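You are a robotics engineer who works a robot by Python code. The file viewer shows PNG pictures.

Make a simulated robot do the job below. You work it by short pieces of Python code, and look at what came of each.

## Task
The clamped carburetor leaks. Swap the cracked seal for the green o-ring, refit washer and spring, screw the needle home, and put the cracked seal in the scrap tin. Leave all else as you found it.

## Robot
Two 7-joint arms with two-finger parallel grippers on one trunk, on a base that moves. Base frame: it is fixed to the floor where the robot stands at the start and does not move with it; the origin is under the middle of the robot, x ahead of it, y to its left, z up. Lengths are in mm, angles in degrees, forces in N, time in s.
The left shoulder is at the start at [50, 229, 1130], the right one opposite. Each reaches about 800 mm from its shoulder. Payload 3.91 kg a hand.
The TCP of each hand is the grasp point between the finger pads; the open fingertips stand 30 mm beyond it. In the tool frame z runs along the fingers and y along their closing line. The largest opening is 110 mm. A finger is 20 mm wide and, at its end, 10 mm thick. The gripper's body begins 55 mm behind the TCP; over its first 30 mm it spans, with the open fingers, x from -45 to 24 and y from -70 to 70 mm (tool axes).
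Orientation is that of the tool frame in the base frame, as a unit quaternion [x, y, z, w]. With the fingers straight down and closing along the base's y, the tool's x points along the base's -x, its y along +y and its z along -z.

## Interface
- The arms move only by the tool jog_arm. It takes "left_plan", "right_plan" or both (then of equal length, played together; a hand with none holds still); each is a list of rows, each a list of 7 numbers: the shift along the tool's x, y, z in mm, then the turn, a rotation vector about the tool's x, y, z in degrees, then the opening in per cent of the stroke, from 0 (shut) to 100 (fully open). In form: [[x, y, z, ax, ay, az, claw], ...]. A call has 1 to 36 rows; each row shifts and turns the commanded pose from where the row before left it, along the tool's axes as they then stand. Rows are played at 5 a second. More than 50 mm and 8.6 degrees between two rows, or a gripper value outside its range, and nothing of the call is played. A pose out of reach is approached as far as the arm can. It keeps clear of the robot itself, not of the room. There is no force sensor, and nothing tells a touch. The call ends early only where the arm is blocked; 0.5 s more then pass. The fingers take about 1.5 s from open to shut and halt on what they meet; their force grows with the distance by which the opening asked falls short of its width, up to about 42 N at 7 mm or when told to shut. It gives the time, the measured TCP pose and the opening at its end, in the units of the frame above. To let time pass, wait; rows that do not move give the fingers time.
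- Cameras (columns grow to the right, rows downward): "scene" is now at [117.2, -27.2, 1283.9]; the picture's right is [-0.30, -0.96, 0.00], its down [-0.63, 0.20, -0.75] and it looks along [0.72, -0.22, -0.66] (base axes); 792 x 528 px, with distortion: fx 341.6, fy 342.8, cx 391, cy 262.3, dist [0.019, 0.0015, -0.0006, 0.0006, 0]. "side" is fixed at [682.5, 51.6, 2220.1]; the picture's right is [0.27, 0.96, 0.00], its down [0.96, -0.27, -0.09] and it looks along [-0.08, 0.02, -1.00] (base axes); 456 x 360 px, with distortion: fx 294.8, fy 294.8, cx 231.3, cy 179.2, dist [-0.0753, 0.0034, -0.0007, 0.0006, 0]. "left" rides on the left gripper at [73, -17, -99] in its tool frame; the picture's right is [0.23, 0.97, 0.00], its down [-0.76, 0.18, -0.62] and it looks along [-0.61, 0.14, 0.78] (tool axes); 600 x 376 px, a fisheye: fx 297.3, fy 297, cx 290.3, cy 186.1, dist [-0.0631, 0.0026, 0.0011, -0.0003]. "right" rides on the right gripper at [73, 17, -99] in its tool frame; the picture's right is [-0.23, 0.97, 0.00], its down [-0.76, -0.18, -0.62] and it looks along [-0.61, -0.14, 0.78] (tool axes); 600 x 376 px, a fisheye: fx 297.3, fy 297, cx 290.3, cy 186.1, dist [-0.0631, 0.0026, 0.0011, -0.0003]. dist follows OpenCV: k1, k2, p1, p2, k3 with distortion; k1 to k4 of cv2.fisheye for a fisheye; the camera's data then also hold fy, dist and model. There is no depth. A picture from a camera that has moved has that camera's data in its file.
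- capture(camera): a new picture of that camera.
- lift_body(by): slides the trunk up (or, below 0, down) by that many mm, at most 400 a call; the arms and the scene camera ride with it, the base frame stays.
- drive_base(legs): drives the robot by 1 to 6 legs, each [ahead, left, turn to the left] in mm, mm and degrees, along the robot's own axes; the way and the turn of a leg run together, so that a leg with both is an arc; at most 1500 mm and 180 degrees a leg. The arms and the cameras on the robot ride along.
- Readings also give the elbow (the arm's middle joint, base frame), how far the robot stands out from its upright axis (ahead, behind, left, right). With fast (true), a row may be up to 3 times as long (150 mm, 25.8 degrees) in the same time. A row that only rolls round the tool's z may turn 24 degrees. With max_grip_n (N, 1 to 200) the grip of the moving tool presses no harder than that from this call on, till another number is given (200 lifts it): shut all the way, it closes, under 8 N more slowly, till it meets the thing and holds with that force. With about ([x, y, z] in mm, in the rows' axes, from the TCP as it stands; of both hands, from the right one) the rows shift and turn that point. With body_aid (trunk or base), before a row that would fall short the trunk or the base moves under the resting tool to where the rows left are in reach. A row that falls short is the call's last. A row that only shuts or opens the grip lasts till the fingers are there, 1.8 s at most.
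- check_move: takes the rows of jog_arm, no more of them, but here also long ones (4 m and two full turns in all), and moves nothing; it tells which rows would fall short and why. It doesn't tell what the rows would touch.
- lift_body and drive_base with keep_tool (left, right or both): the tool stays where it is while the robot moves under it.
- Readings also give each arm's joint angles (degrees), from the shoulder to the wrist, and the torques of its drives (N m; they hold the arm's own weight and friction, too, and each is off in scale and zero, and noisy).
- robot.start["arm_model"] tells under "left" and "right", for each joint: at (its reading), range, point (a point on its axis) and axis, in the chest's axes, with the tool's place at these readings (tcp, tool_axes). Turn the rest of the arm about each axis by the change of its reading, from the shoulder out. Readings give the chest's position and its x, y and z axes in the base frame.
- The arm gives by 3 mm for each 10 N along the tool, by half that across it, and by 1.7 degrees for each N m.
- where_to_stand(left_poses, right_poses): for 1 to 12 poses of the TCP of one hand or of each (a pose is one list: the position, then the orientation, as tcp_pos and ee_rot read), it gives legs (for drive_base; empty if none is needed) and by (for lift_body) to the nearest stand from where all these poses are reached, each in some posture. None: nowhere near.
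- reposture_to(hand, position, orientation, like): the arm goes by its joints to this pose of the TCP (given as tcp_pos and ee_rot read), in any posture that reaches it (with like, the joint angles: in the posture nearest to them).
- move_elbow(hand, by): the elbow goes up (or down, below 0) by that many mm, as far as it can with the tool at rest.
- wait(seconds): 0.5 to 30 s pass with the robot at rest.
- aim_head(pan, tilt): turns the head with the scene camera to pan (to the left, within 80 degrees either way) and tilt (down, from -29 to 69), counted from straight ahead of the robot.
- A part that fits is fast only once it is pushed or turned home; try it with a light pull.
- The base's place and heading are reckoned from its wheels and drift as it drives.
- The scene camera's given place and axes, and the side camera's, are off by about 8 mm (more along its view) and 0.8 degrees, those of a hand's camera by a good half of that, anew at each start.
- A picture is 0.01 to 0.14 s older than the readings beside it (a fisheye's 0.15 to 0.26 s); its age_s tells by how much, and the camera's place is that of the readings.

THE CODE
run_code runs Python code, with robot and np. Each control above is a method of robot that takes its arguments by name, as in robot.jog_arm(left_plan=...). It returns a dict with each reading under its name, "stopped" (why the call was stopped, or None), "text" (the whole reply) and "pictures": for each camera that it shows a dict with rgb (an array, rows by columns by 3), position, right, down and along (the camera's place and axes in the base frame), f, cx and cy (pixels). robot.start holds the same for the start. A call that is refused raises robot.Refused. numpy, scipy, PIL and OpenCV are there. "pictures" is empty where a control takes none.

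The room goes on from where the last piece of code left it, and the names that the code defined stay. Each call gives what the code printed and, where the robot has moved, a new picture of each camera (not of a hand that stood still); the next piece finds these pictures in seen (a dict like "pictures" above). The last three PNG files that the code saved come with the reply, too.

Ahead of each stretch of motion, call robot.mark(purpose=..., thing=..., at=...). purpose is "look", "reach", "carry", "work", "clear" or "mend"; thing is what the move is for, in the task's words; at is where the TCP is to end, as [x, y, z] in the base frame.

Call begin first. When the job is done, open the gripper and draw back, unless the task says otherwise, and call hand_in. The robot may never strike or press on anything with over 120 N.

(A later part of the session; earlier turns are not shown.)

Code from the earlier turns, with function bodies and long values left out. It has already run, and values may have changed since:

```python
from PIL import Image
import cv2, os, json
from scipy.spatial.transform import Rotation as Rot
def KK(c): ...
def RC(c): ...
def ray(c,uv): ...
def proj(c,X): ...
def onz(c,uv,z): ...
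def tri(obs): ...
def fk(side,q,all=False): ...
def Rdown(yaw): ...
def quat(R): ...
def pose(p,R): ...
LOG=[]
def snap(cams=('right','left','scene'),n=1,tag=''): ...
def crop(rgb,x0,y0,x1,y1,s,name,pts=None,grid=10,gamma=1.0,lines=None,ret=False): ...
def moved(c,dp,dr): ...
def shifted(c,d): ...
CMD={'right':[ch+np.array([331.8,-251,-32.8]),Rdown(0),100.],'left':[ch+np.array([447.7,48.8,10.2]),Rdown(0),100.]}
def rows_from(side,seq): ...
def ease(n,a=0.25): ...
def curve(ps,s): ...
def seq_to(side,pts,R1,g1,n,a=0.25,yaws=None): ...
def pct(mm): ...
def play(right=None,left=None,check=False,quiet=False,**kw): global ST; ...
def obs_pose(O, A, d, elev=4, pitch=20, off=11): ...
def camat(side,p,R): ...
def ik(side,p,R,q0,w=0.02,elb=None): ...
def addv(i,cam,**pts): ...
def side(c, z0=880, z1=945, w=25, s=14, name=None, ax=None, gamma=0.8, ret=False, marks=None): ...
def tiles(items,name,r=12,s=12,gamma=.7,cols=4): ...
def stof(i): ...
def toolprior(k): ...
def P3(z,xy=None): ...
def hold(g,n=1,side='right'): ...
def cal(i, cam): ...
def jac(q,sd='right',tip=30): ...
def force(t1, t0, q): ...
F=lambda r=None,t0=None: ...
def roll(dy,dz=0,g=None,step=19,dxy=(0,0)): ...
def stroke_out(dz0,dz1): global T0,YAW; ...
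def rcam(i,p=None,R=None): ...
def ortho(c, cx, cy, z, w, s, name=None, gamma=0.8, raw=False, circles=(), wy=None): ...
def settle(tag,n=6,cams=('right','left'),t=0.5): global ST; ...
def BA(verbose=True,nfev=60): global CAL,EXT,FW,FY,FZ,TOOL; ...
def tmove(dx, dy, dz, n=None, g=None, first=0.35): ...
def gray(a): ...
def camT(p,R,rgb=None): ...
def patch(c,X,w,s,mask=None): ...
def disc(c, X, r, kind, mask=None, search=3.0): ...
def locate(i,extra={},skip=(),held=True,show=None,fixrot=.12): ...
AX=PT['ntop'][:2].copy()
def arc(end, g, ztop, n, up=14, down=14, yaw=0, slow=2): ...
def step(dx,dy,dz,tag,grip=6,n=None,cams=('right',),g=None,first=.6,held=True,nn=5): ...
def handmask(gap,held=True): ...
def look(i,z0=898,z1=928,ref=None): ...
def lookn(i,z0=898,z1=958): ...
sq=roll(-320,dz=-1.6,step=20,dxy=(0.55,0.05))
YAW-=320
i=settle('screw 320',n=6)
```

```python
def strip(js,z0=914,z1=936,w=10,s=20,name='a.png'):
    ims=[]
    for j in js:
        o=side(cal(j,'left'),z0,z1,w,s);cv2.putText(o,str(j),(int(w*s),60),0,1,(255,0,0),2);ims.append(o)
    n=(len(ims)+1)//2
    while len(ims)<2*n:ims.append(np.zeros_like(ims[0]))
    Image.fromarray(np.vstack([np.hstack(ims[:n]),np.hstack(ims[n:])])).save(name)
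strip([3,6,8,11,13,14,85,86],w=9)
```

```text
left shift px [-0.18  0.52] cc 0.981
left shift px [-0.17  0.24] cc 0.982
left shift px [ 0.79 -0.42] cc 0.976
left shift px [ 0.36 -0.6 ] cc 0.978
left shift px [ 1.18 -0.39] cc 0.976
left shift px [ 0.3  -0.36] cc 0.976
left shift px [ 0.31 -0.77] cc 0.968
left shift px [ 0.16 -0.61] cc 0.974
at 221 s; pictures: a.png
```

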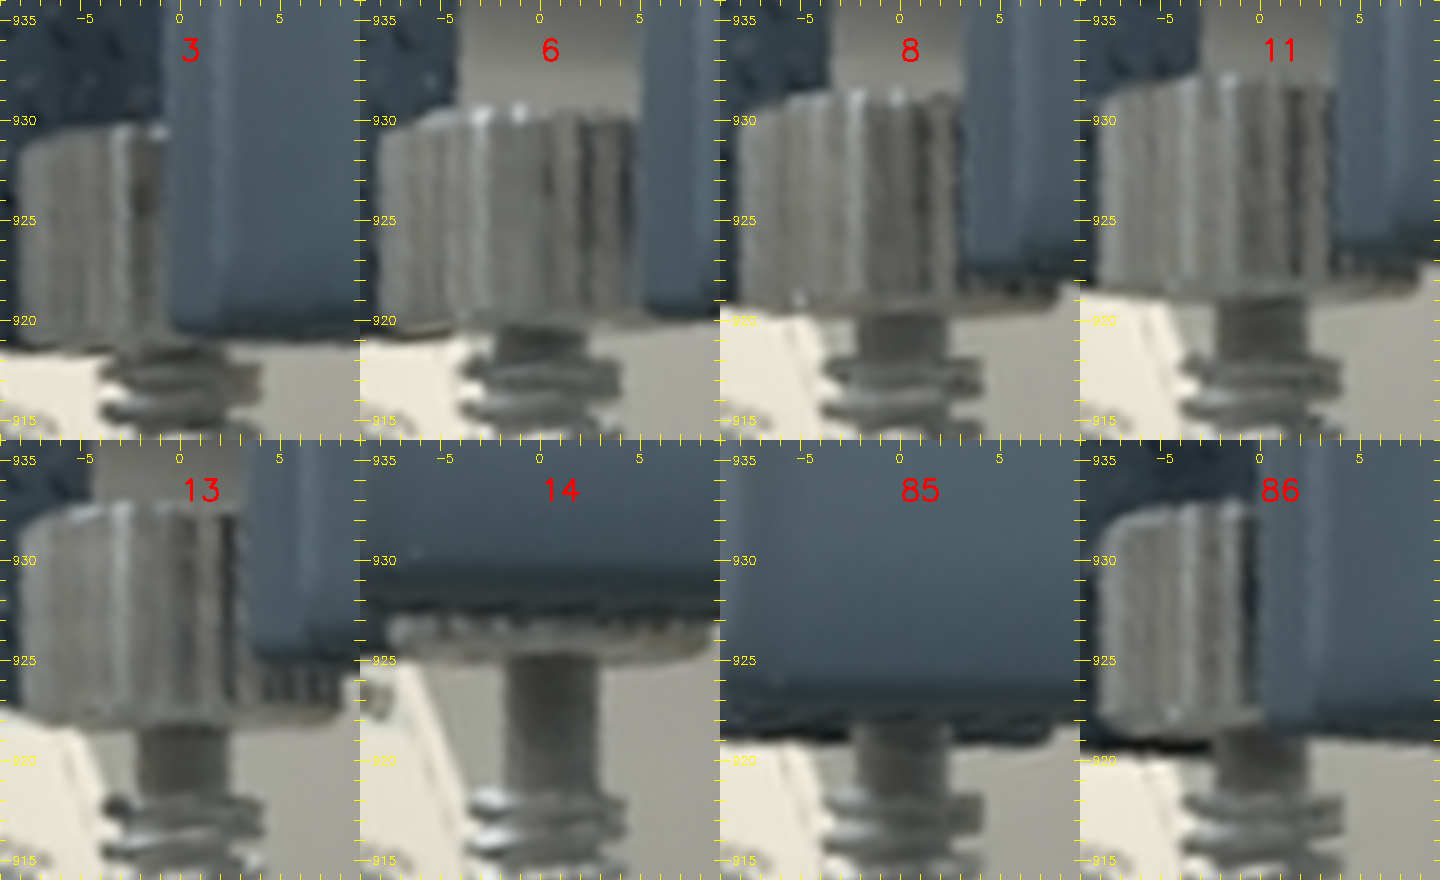

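```python
def stroke(deg,tag,grip=30,back=320,dzb=0.4,dxy=(0,0),pre=0.3):
    global YAW
    sq=hold(pct(23),1)+roll(back,dz=dzb,g=pct(23),step=20,dxy=dxy)
    r=play(sq,max_grip_n=grip,quiet=True);YAW+=back
    r=play(hold(0,1),max_grip_n=grip,quiet=True);print('gripped gap',r['right_finger_gap'],'F',F())
    r=play(roll(-deg,dz=-(deg/360*.8+pre),step=20),max_grip_n=grip);YAW-=deg;print('F',F())
    i=settle(tag,n=6,t=.5);print('F',F());return i
i=stroke(320,'screw 640',dxy=(0.25,0.05))
strip([3,11,86,i],w=9)
```

```text
t 225.4 stopped None chest [130.0, -157.3, 1131.1]
t 226.0 stopped None chest [130.0, -157.2, 1131.1]
gripped gap 14.5 F [ 0.22  0.23 -0.2  -0.05]
right cmd [ 580.72 -115.05  947.19] read-cmd [-0.42 -0.45  2.61] rot [ 0.07  0.25 -0.06] gap 14.5 q [90.3, 6.4, -88.8, 82.7, -89.7, 91.3, 161.4] tau [16.1, 0.5, 5.49, -0.03, -0.53, 0.0, 0.04]
t 229.6 stopped None chest [129.8, -157.3, 1131.1]
F [ 2.53 -0.18  0.46 -0.02]
snap 87 screw 640
  tau [15.74, 0.9, 5.71, 0.11, -0.47, -0.05, 0.03] gap 14.5 read-cmd [-0.42 -0.45  2.61]
F [ 2.34  0.07  0.62 -0.01]
left shift px [-0.18  0.52] cc 0.981
left shift px [ 0.36 -0.6 ] cc 0.978
left shift px [ 0.16 -0.61] cc 0.974
left shift px [ 0.36 -0.04] cc 0.978
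at 230 s; pictures: scene, side, a.png
```

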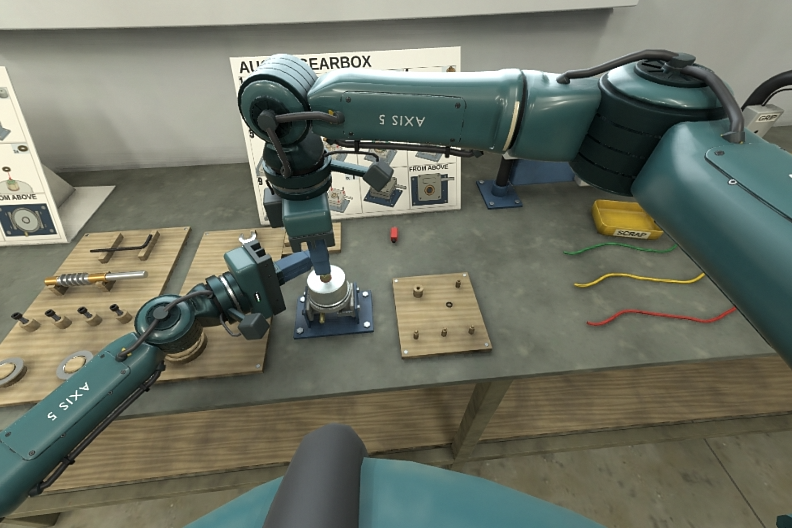

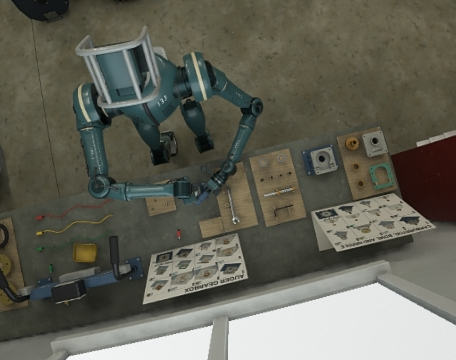

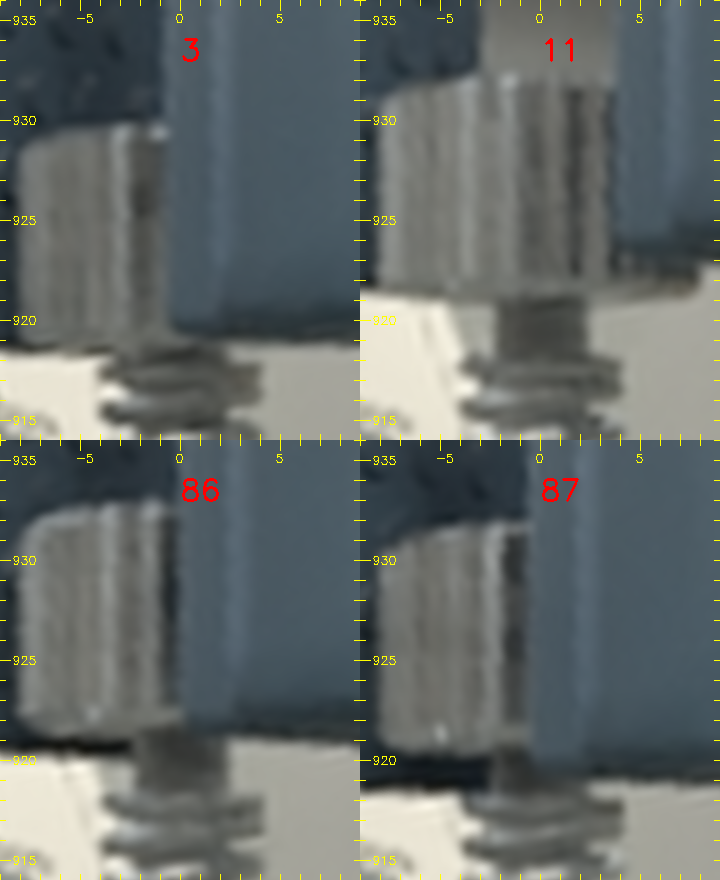

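```python
i=stroke(320,'screw 960',dxy=(-0.1,0.0),dzb=0.5)
strip([3,8,87,i],w=9)
```

```text
t 234.1 stopped None chest [130.0, -157.2, 1131.1]
t 235.2 stopped None chest [130.0, -157.2, 1131.1]
gripped gap 14.7 F [-0.5   0.28 -0.59  0.01]
right cmd [ 580.62 -115.05  946.68] read-cmd [ 0.48 -0.45  2.62] rot [-0.08  0.08 -0.06] gap 14.7 q [90.3, 6.6, -89.4, 83.0, -89.7, 90.6, 161.4] tau [15.11, -0.33, 5.33, 0.7, 0.01, 0.18, 0.08]
t 238.8 stopped None chest [130.0, -158.4, 1132.8]
F [-0.08 -0.36  0.   -0.06]
snap 88 screw 960
  tau [14.67, -0.41, 5.41, 0.79, -0.03, 0.03, -0.02] gap 14.7 read-cmd [ 0.48 -0.45  2.62]
F [ 0.26  0.26 -0.51  0.04]
left shift px [-0.18  0.52] cc 0.981
left shift px [ 0.79 -0.42] cc 0.976
left shift px [ 0.36 -0.04] cc 0.978
left shift px [ 0.38 -0.34] cc 0.974
at 239 s; pictures: scene, side, a.png
```

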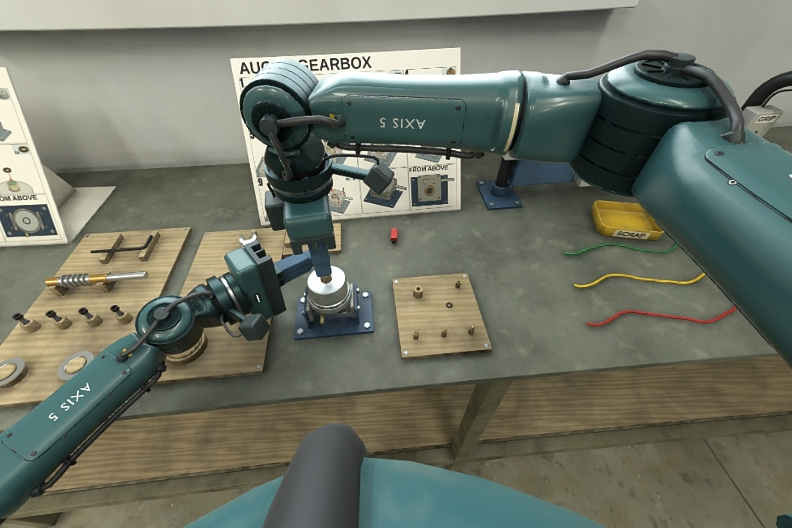

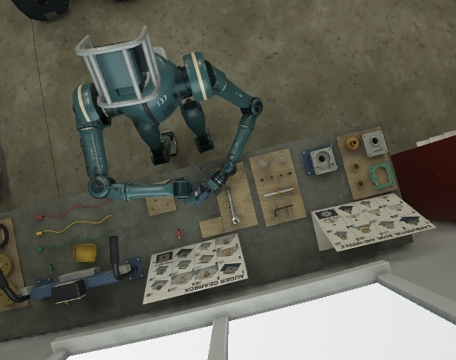

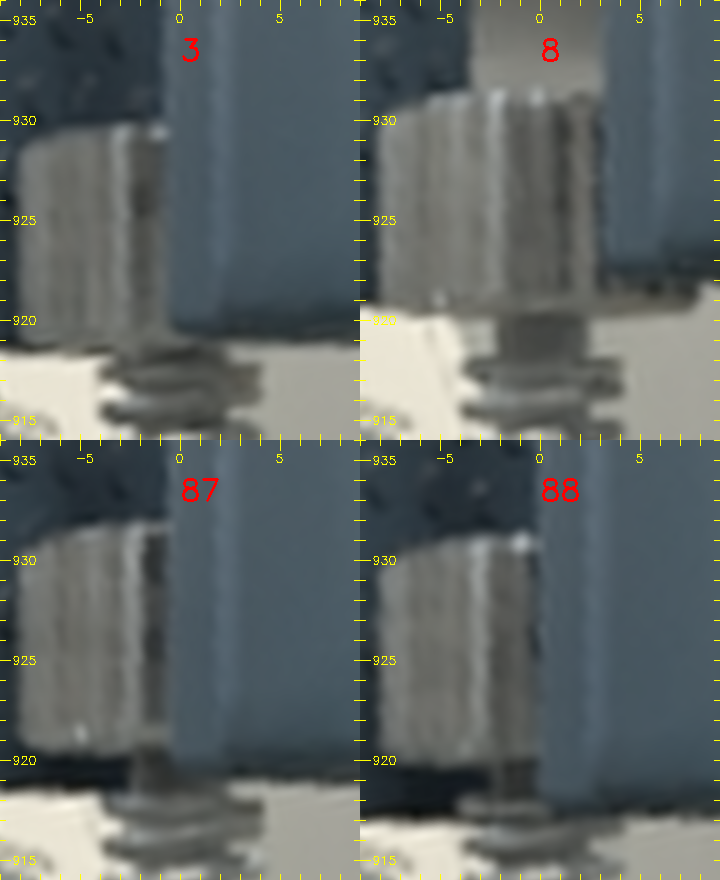

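```python
i=stroke(320,'screw 1280',dzb=1.0)
strip([3,6,88,i],w=9)
```

```text
t 243.4 stopped None chest [130.0, -158.4, 1132.9]
t 244.2 stopped None chest [130.0, -158.4, 1132.9]
gripped gap 14.4 F [-0.12  0.06 -0.38  0.02]
right cmd [ 580.62 -115.05  946.67] read-cmd [-0.62 -0.75  2.43] rot [-0.33  0.15 -0.06] gap 14.4 q [89.9, 6.4, -88.7, 82.7, -90.2, 91.5, 161.3] tau [12.59, -1.31, 4.64, 0.85, 0.04, -0.42, 0.05]
t 247.8 stopped None chest [129.6, -158.7, 1132.9]
F [ 0.39  2.35 -4.77 -0.03]
snap 89 screw 1280
  tau [12.73, -1.02, 4.46, 1.03, 0.08, -0.51, 0.02] gap 14.4 read-cmd [-0.62 -0.65  2.43]
F [ 0.34  2.71 -5.25 -0.  ]
left shift px [-0.18  0.52] cc 0.981
left shift px [-0.17  0.24] cc 0.982
left shift px [ 0.38 -0.34] cc 0.974
left shift px [0.34 0.6 ] cc 0.972
at 248 s; pictures: scene, side, a.png
```

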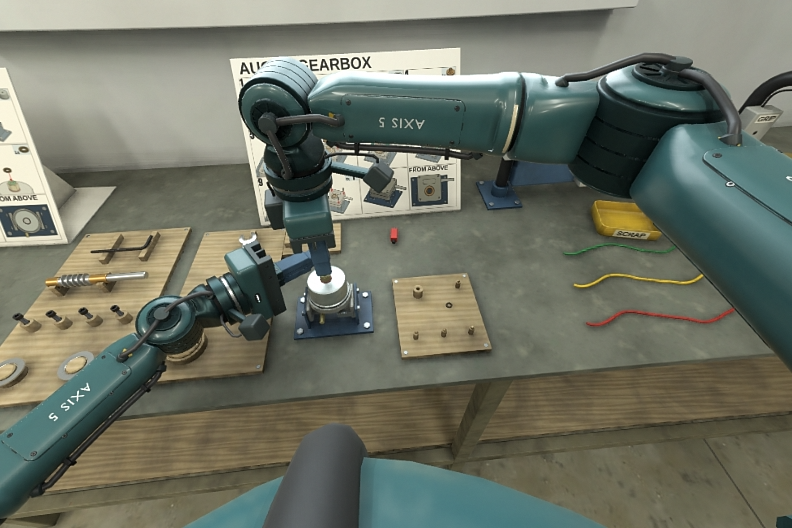

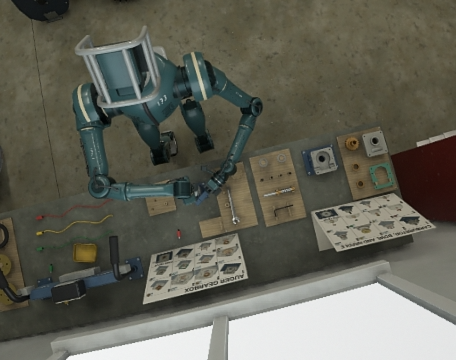

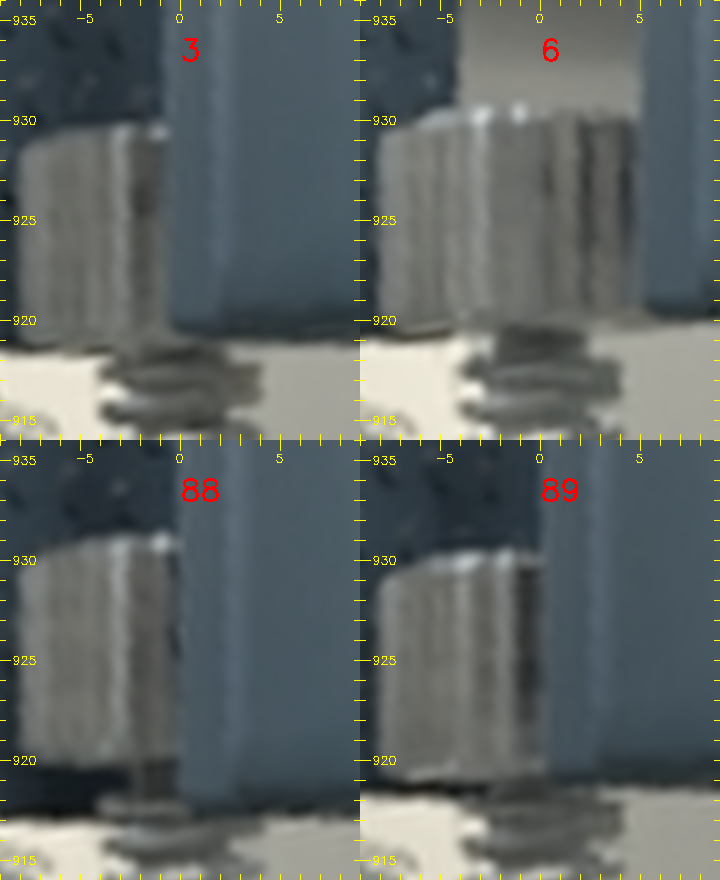

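```python
sq=hold(pct(23),1)+roll(320,dz=0.2,g=pct(23),step=20)
r=play(sq,max_grip_n=30,quiet=True);YAW+=320
r=play(hold(0,1),max_grip_n=30,quiet=True);print('gripped gap',r['right_finger_gap'],'F',F())
TURN=1280
def turn(d,step=20):
    global YAW,TURN
    r=play(roll(-d,dz=-d/360*.8,step=step),max_grip_n=30,quiet=True);YAW-=d;TURN+=d
    e=np.degrees((Rot.from_quat(r['right_ee_rot'])*Rot.from_matrix(CMD['right'][1]).inv()).as_rotvec())
    print(TURN,'tau7',r['right_joint torques'][6],'lag',e,'gap',r['right_finger_gap'],'F',F());return r['right_joint torques'][6]
t=turn(170)
while abs(t-0.02)<0.13 and YAW>-240:
    t=turn(30,step=15)
i=settle('screw end',n=6);print(F(),YAW)
strip([2,3,89,i],w=9)
```

```text
t 252.3 stopped None chest [130.0, -158.4, 1132.9]
t 253.3 stopped None chest [130.0, -158.4, 1132.9]
gripped gap 14.5 F [ 0.2  -0.36 -0.1   0.  ]
t 255.6 stopped None chest [129.9, -158.3, 1132.9]
1450 tau7 0.05 lag [ 0.16 -0.04 -0.16] gap 14.5 F [ 0.82 -0.78 -0.01 -0.03]
t 256.4 stopped None chest [129.8, -158.3, 1132.9]
1480 tau7 0.21 lag [0.18 0.18 0.17] gap 14.4 F [ 2.25 -0.65 -0.01 -0.19]
snap 90 screw end
  tau [15.48, 0.84, 5.46, 0.25, -0.53, 0.08, 0.13] gap 14.4 read-cmd [-0.52 -0.35  2.48]
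[ 2.37 -0.52  0.11 -0.11] -145
left shift px [-0.  0.] cc 1.000
left shift px [-0.18  0.52] cc 0.981
left shift px [0.34 0.6 ] cc 0.972
left shift px [ 0.27 -0.2 ] cc 0.978
at 257 s; pictures: scene, right, side, a.png
```

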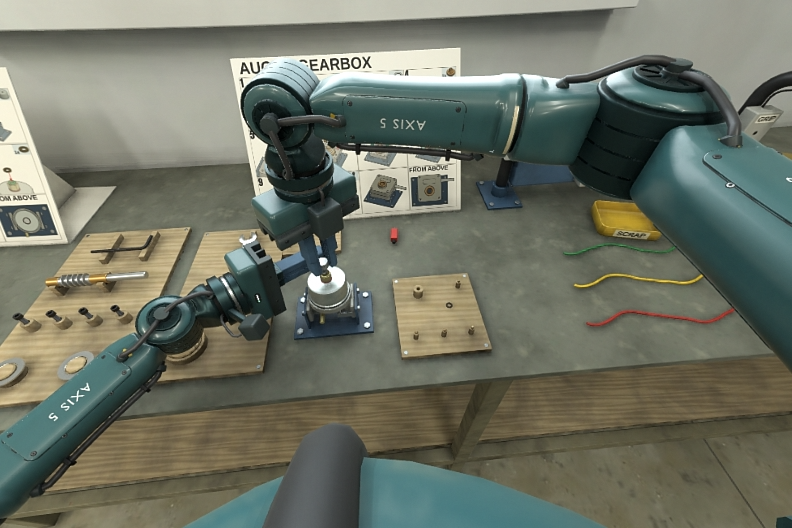

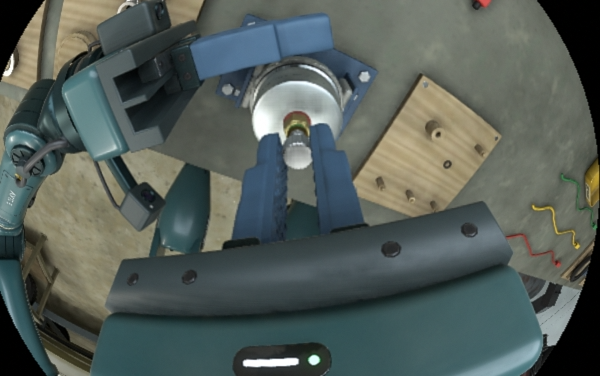

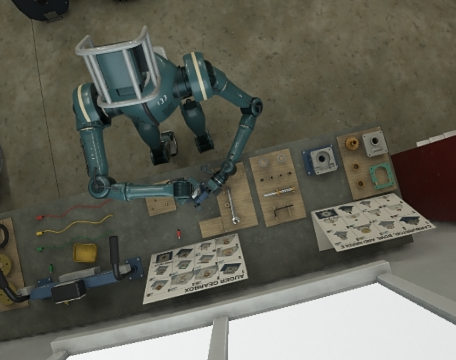

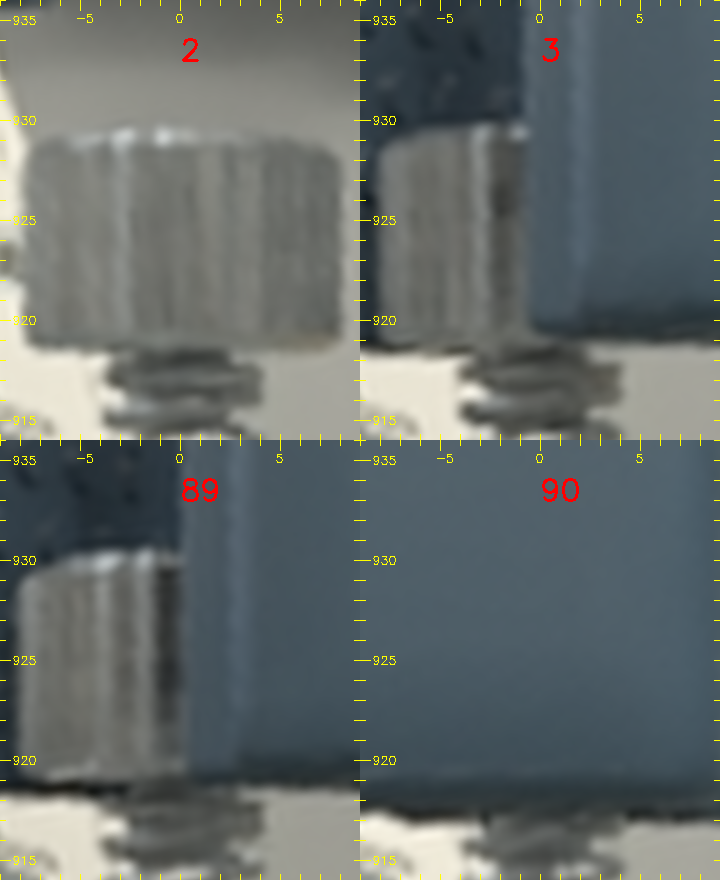

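```python
t=turn(20,step=10)
i=settle('snug',n=6,cams=('right',));print(F(),YAW)
a=crop(LOG[90]['right']['rgb'],270,110,330,175,11,None);b=crop(LOG[i]['right']['rgb'],270,110,330,175,11,None)
Image.fromarray(np.hstack([a,b])).save('a.png')
for j in (3,4,5):print(j,LOG[j]['st']['right_joint torques'],LOG[j]['st']['right_finger_gap'])
```

```text
t 257.7 stopped None chest [130.0, -158.4, 1132.9]
1500 tau7 0.03 lag [ 0.26 -0.2  -0.07] gap 14.4 F [ 0.01 -0.24  0.13 -0.01]
snap 91 snug
  tau [14.83, 0.21, 5.35, 0.94, -0.02, 0.09, -0.05] gap 14.4 read-cmd [-0.52 -0.35  2.62]
[ 0.18 -0.05 -0.36  0.07] -165
3 [15.57, 0.92, 5.41, -0.11, -0.69, -0.02, 0.06] 14.7
4 [15.86, 0.84, 6.58, -0.08, -0.61, -0.52, 0.0] 14.6
5 [14.6, 0.49, 5.6, 0.84, -0.1, 0.14, -0.01] 14.6
at 258 s; pictures: scene, right, side, a.png
```

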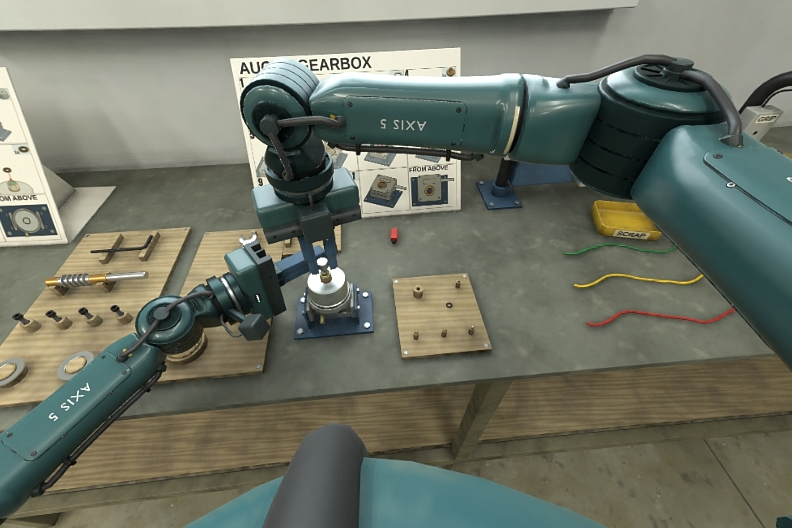

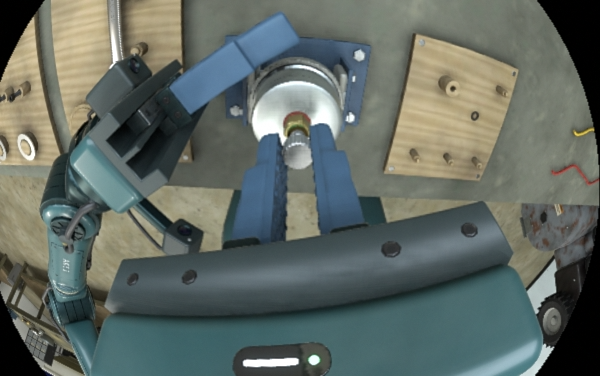

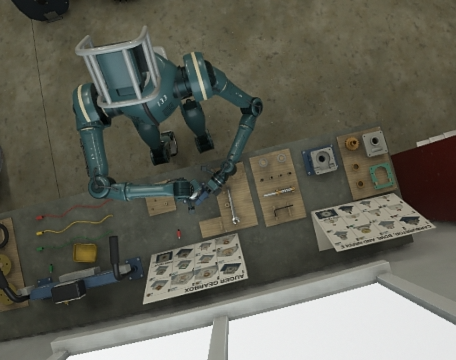

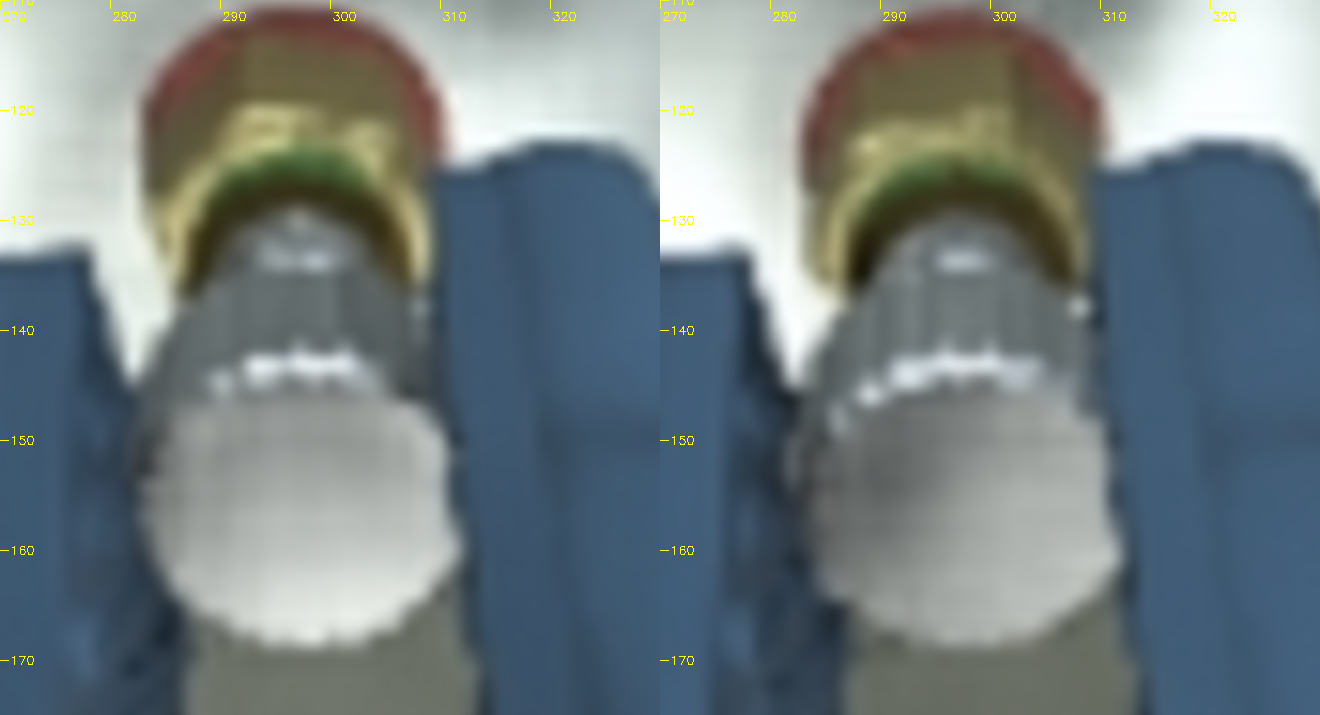

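```python
r=play(roll(-62,dz=-0.1,step=13),max_grip_n=30,quiet=True);YAW-=62;TURN+=62;print(r['right_joint torques'],r['right_finger_gap'],F())
i=settle('turned 1562',n=8);print(F(),YAW)
strip([2,3,89,i],w=11,s=26,z0=915,z1=933)
```

```text
t 259.6 stopped None chest [129.7, -158.2, 1134.1]
[14.66, 0.48, 4.75, 1.03, 0.25, 0.72, 0.08] 14.4 [-1.68 -2.53 -0.23 -0.06]
snap 92 turned 1562
  tau [14.88, 1.17, 4.67, 0.85, 0.07, 0.72, 0.08] gap 14.4 read-cmd [-0.42 -0.75  2.02]
[-0.87 -2.76 -0.31 -0.06] -227
left shift px [-0.  0.] cc 1.000
left shift px [-0.18  0.52] cc 0.981
left shift px [0.34 0.6 ] cc 0.972
left shift px [ 0.06 -0.61] cc 0.974
at 260 s; pictures: scene, right, side, a.png
```

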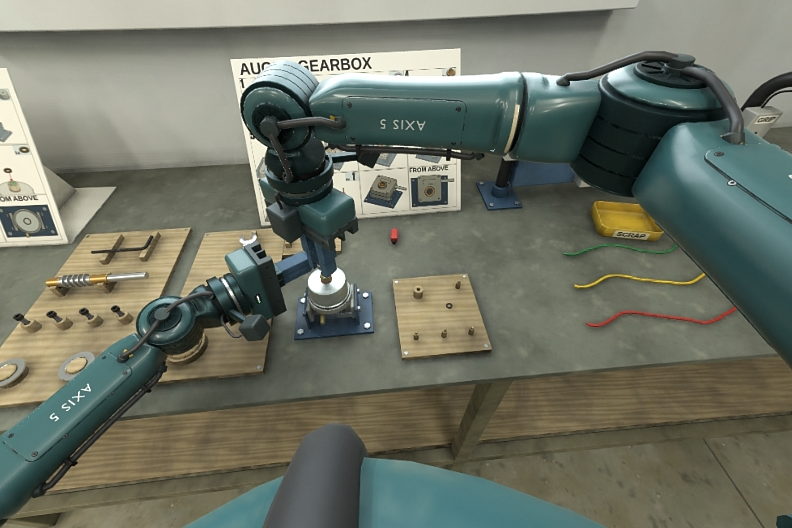

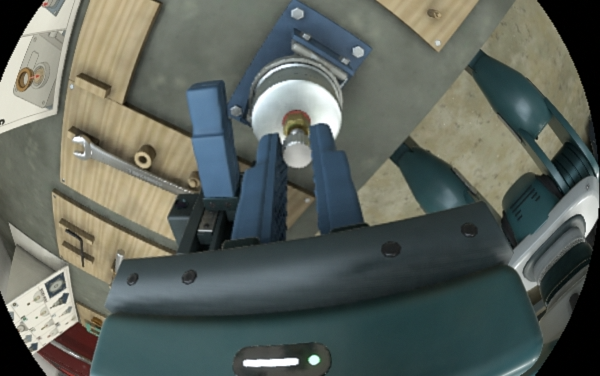

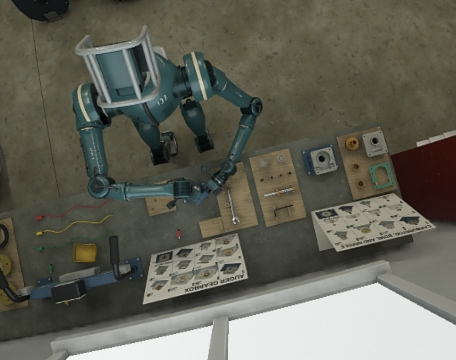

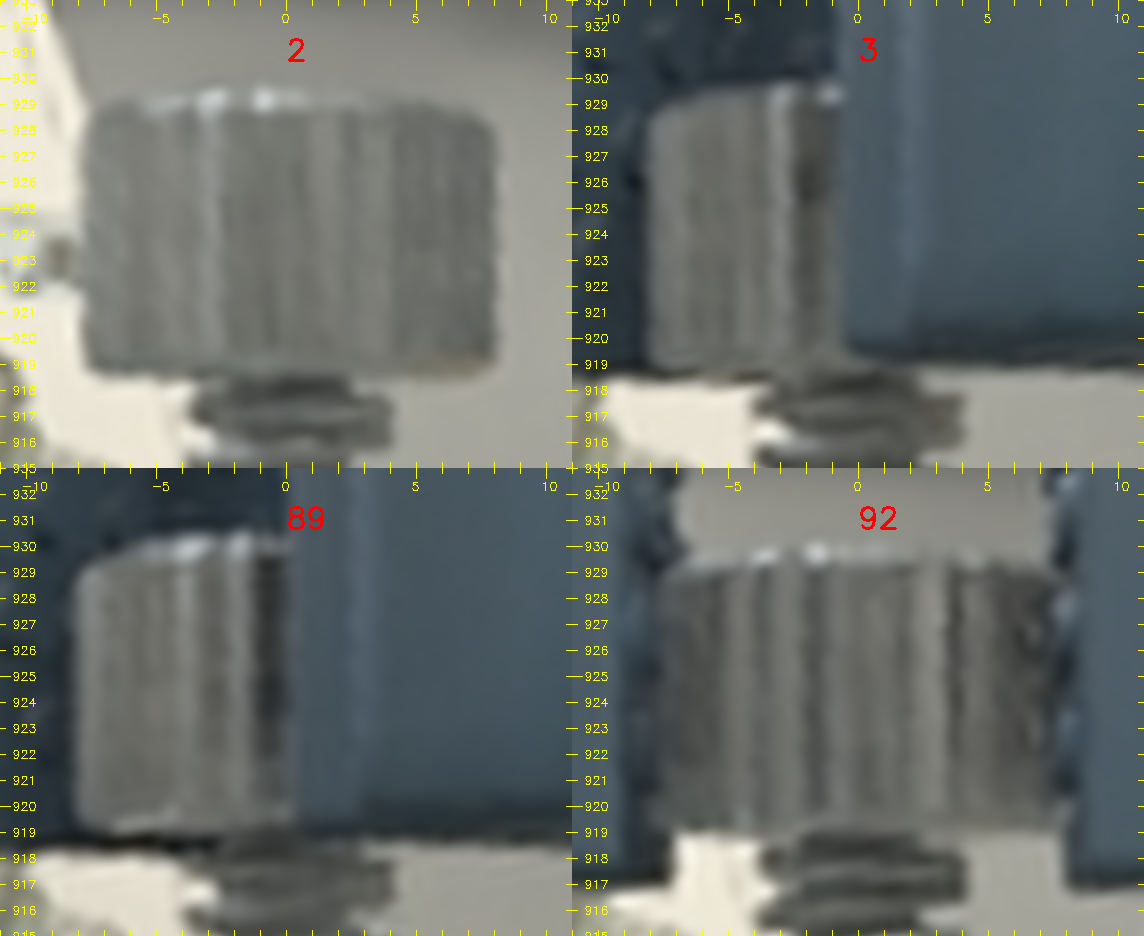

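```python
r=play(roll(-37.5,dz=-0.1,step=13),max_grip_n=30,quiet=True);YAW-=37.5;TURN+=37.5;print(r['right_joint torques'],r['right_finger_gap'],F())
i=settle('turned 1600',n=10);print(F(),YAW)
strip([3,89,92,i],w=10,s=22,z0=899,z1=933)
```

```text
t 261.1 stopped None chest [129.6, -158.6, 1134.1]
[16.44, -0.68, 6.14, 0.97, -0.15, -0.28, 0.13] 14.4 [ 1.07  1.5   1.64 -0.1 ]
snap 93 turned 1600
  tau [16.21, -0.45, 6.65, 0.76, -0.13, -0.45, 0.1] gap 14.4 read-cmd [-0.72 -1.05  1.72]
[ 1.22  2.23  2.25 -0.08] -264.5
left shift px [-0.18  0.52] cc 0.981
left shift px [0.34 0.6 ] cc 0.972
left shift px [ 0.06 -0.61] cc 0.974
left shift px [ 0.53 -0.17] cc 0.966
at 262 s; pictures: scene, right, side, a.png
```

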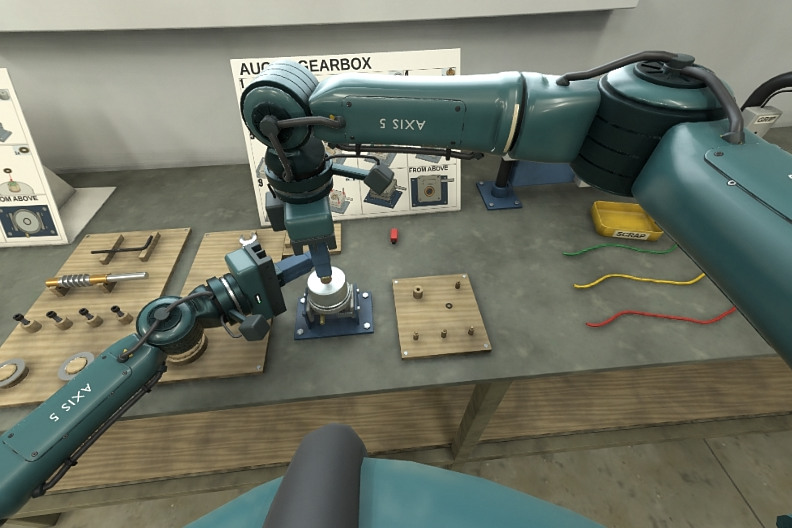

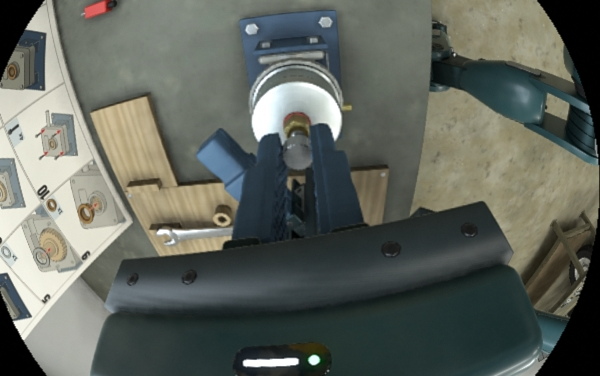

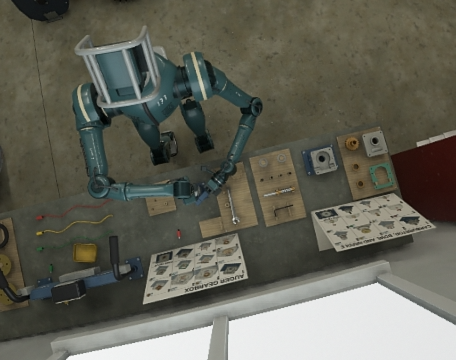

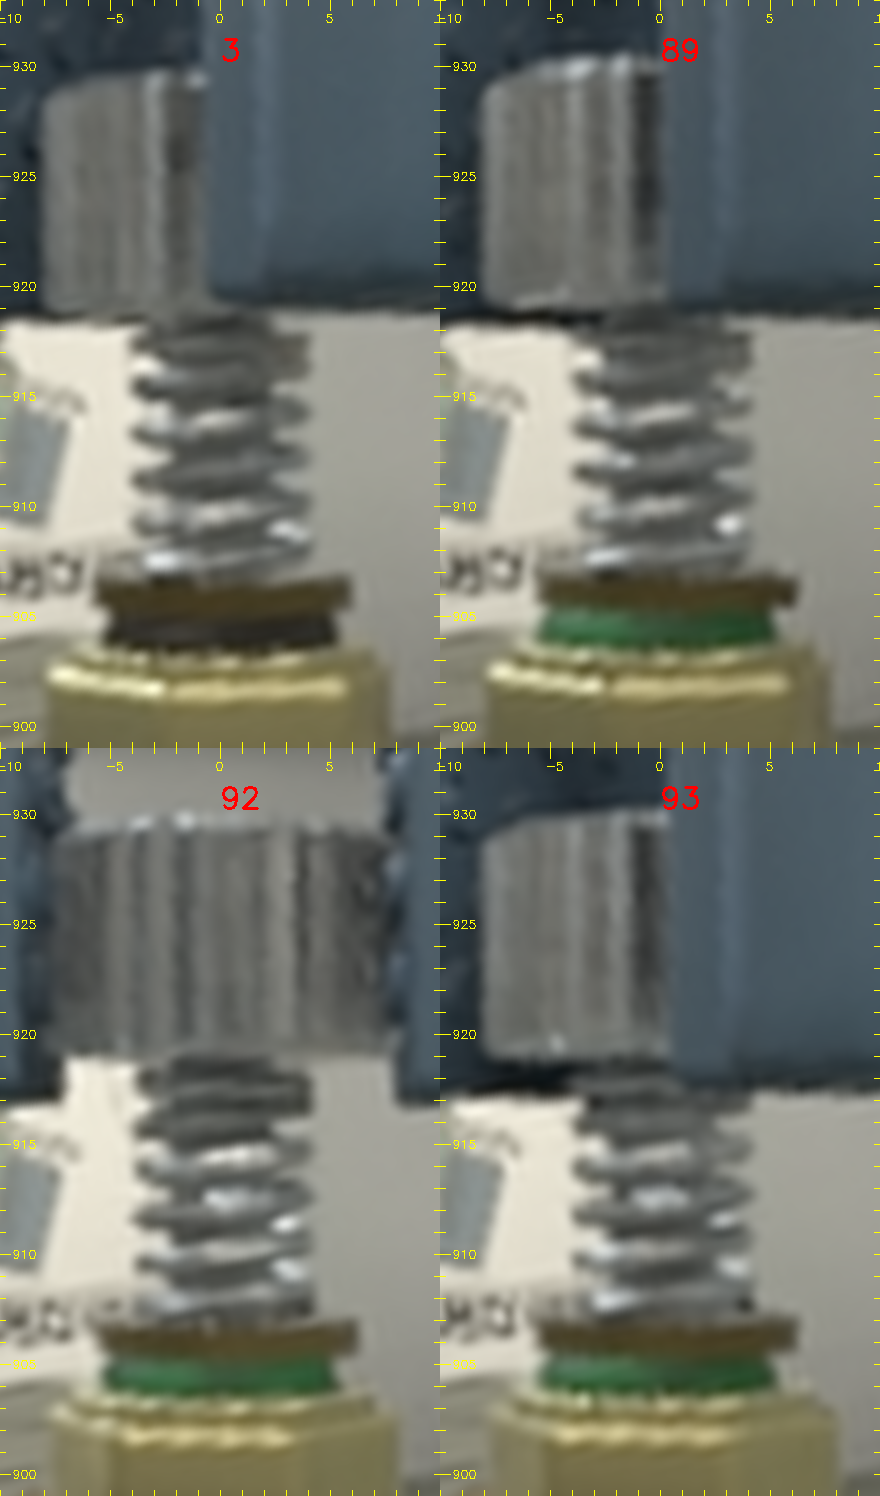

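```python
def raw(j):
    c=dict(CAL[(2,'left')]);c['rgb']=LOG[j]['left']['rgb'];return c
def prof(o,us,zs,u0,u1,z0,z1,ch=None):
    a=o[(zs>=z0)&(zs<=z1)][:,(us>=u0)&(us<=u1)].mean(1);return zs[(zs>=z0)&(zs<=z1)],a
def edge(o,us,zs,u0,u1,z0,z1,f):
    z,a=prof(o,us,zs,u0,u1,z0,z1);v=f(a);d=np.abs(np.gradient(v));d=np.clip(d-d.max()*.4,0,None);return (z*d).sum()/d.sum()
import io,contextlib
js=[2,3,4,5,6,7,8,11,13,16,78,86,87,88,89,92,93]
for j in js:
    with contextlib.redirect_stdout(io.StringIO()):c=cal(j,'left')
    o,us,zs=side(c,880,936,30,20,ret='raw')
    L=lambda a:a.mean(1);Y=lambda a:a[:,0]-a[:,2]
    print(j,'washerTopR %.2f'%edge(o,us,zs,4.6,5.4,906,908,L),'washerBotR %.2f'%edge(o,us,zs,5.5,5.9,904.4,906,L),'nutR %.2f'%edge(o,us,zs,6.2,7.2,902.6,904.6,Y),'headTop %.2f'%edge(o,us,zs,-6,-4,928.3,933.5,L),'headBot %.2f'%edge(o,us,zs,-6.5,-4.8,917.8,923,L))
ims=[side(cal(j,'left'),875,935,22,11) for j in (2,3,93)]
Image.fromarray(np.hstack(ims)).save('a.png')
```

```text
2 washerTopR 906.47 washerBotR 905.23 nutR 903.47 headTop 928.72 headBot 918.44
3 washerTopR 906.81 washerBotR 905.28 nutR 903.64 headTop 929.58 headBot 918.13
4 washerTopR 906.87 washerBotR 905.45 nutR 903.81 headTop 929.67 headBot 918.55
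5 washerTopR 906.86 washerBotR 905.35 nutR 903.51 headTop 929.18 headBot 918.88
6 washerTopR 906.83 washerBotR 905.51 nutR 903.70 headTop 930.45 headBot 918.86
7 washerTopR 906.94 washerBotR 905.46 nutR 903.56 headTop 929.10 headBot 919.73
8 washerTopR 906.78 washerBotR 905.55 nutR 903.96 headTop 931.32 headBot 920.14
11 washerTopR 906.97 washerBotR 905.51 nutR 903.69 headTop 931.91 headBot 920.95
13 washerTopR 906.85 washerBotR 905.53 nutR 903.89 headTop 932.75 headBot 921.55
16 washerTopR 906.97 washerBotR 905.44 nutR 903.71 headTop 933.02 headBot 922.02
78 washerTopR 906.96 washerBotR 905.37 nutR 903.79 headTop 933.02 headBot 921.77
86 washerTopR 906.96 washerBotR 905.57 nutR 903.61 headTop 932.56 headBot 920.17
87 washerTopR 906.77 washerBotR 905.37 nutR 903.62 headTop 931.61 headBot 918.26
88 washerTopR 906.95 washerBotR 905.39 nutR 903.75 headTop 930.94 headBot 919.80
89 washerTopR 906.96 washerBotR 905.38 nutR 903.74 headTop 930.22 headBot 918.29
92 washerTopR 906.93 washerBotR 905.33 nutR 903.44 headTop 929.18 headBot 918.88
93 washerTopR 907.24 washerBotR 905.52 nutR 903.43 headTop 929.87 headBot 918.89
left shift px [-0.  0.] cc 1.000
left shift px [-0.18  0.52] cc 0.981
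left shift px [ 0.53 -0.17] cc 0.966
at 262 s; pictures: a.png
```

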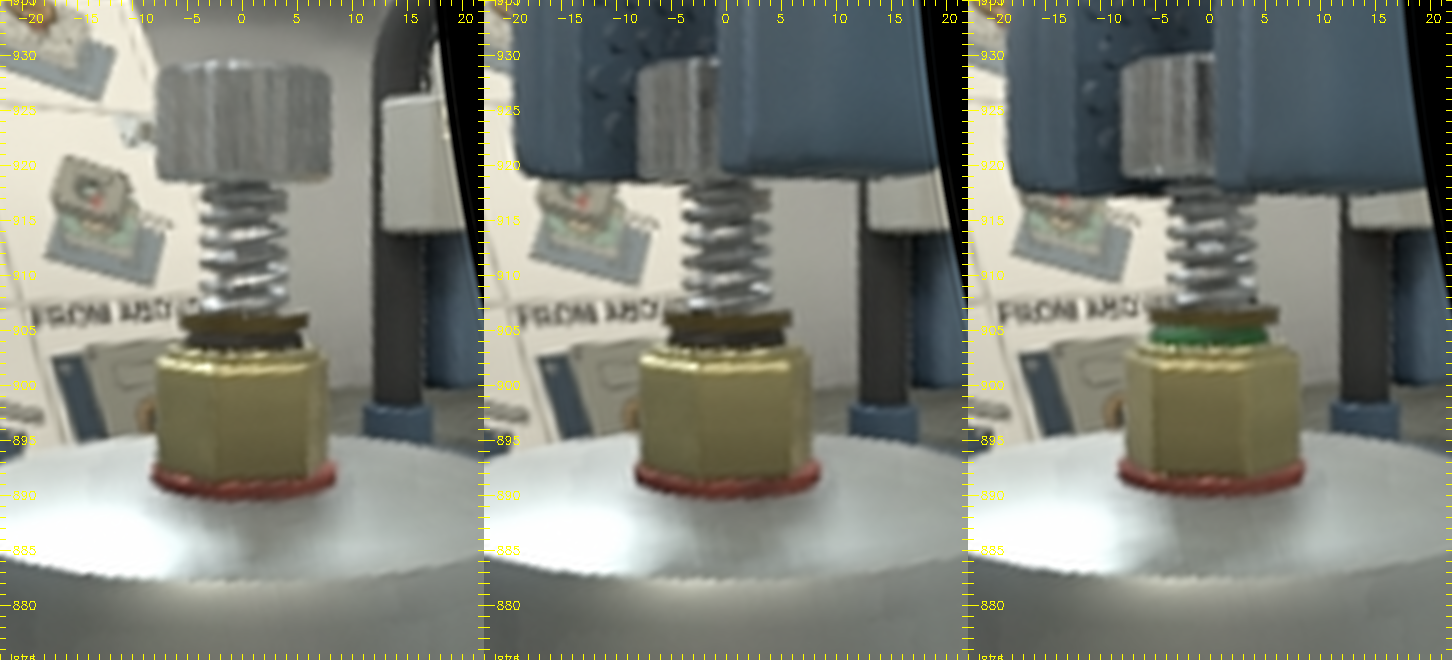

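```python
ims=[]
for j in (2,16,78,88,89,90,92,93):
    with contextlib.redirect_stdout(io.StringIO()):c=cal(j,'left')
    o=side(c,886,921,11,16);cv2.putText(o,str(j),(30,60),0,1,(255,0,0),2);ims.append(o)
Image.fromarray(np.vstack([np.hstack(ims[:4]),np.hstack(ims[4:])])).save('a.png')
ims=[]
for j in (3,86,89,90,91,92,93):
    c=LOG[j].get('cam') or locate(j)
    o=ortho(c,AX[0],AX[1],897,14,12);cv2.putText(o,str(j),(30,60),0,1,(255,0,0),2);ims.append(o)
ims.append(np.zeros_like(o))
Image.fromarray(np.vstack([np.hstack(ims[:4]),np.hstack(ims[4:])])).save('b.png')
ims=[crop(LOG[j]['right']['rgb'],225,5,375,175,3.2,None) for j in (3,89,93)]
Image.fromarray(np.hstack(ims)).save('c.png')
```

```text
view 3 tip [ 580.39 -115.54  919.53] tilt [-0.16 -0.09] tip-cmd  {'bNR': 0.08, 'bFR': 0.13}
view 89 tip [ 580.38 -116.66  919.32] tilt [-0.12 -0.31] tip-cmd [-0.25 -1.61  2.66] {'bNR': 0.11, 'bFR': 0.11}
view 90 tip [ 580.67 -115.54  917.82] tilt [-0.15  0.16] tip-cmd [ 0.05 -0.49  1.4 ] {'sFL': 0.24, 'sFR': 0.48, 'bNL': 0.11, 'seal': 0.41, 'bFR': 0.11}
view 91 tip [ 580.99 -115.53  916.99] tilt [ 0.2  -0.02] tip-cmd [ 0.37 -0.48  0.61] {'sFL': 0.14, 'sFR': 0.48, 'sNL': 0.4, 'sNR': 0.3, 'bNR': 0.76, 'bNL': 0.18, 'seal': 0.48, 'bFR': 0.18}
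view 92 tip [ 579.75 -115.8   917.08] tilt [0.09 0.17] tip-cmd [-0.88 -0.75  0.8 ] {'sNL': 0.38, 'bNR': 0.12, 'bFL': 0.4, 'bFR': 0.26}
view 93 tip [ 580.26 -116.65  917.62] tilt [-0.1  -0.15] tip-cmd [-0.36 -1.6   1.44] {'bNR': 0.02, 'bFR': 0.07}
at 262 s; pictures: a.png, b.png, c.png
```

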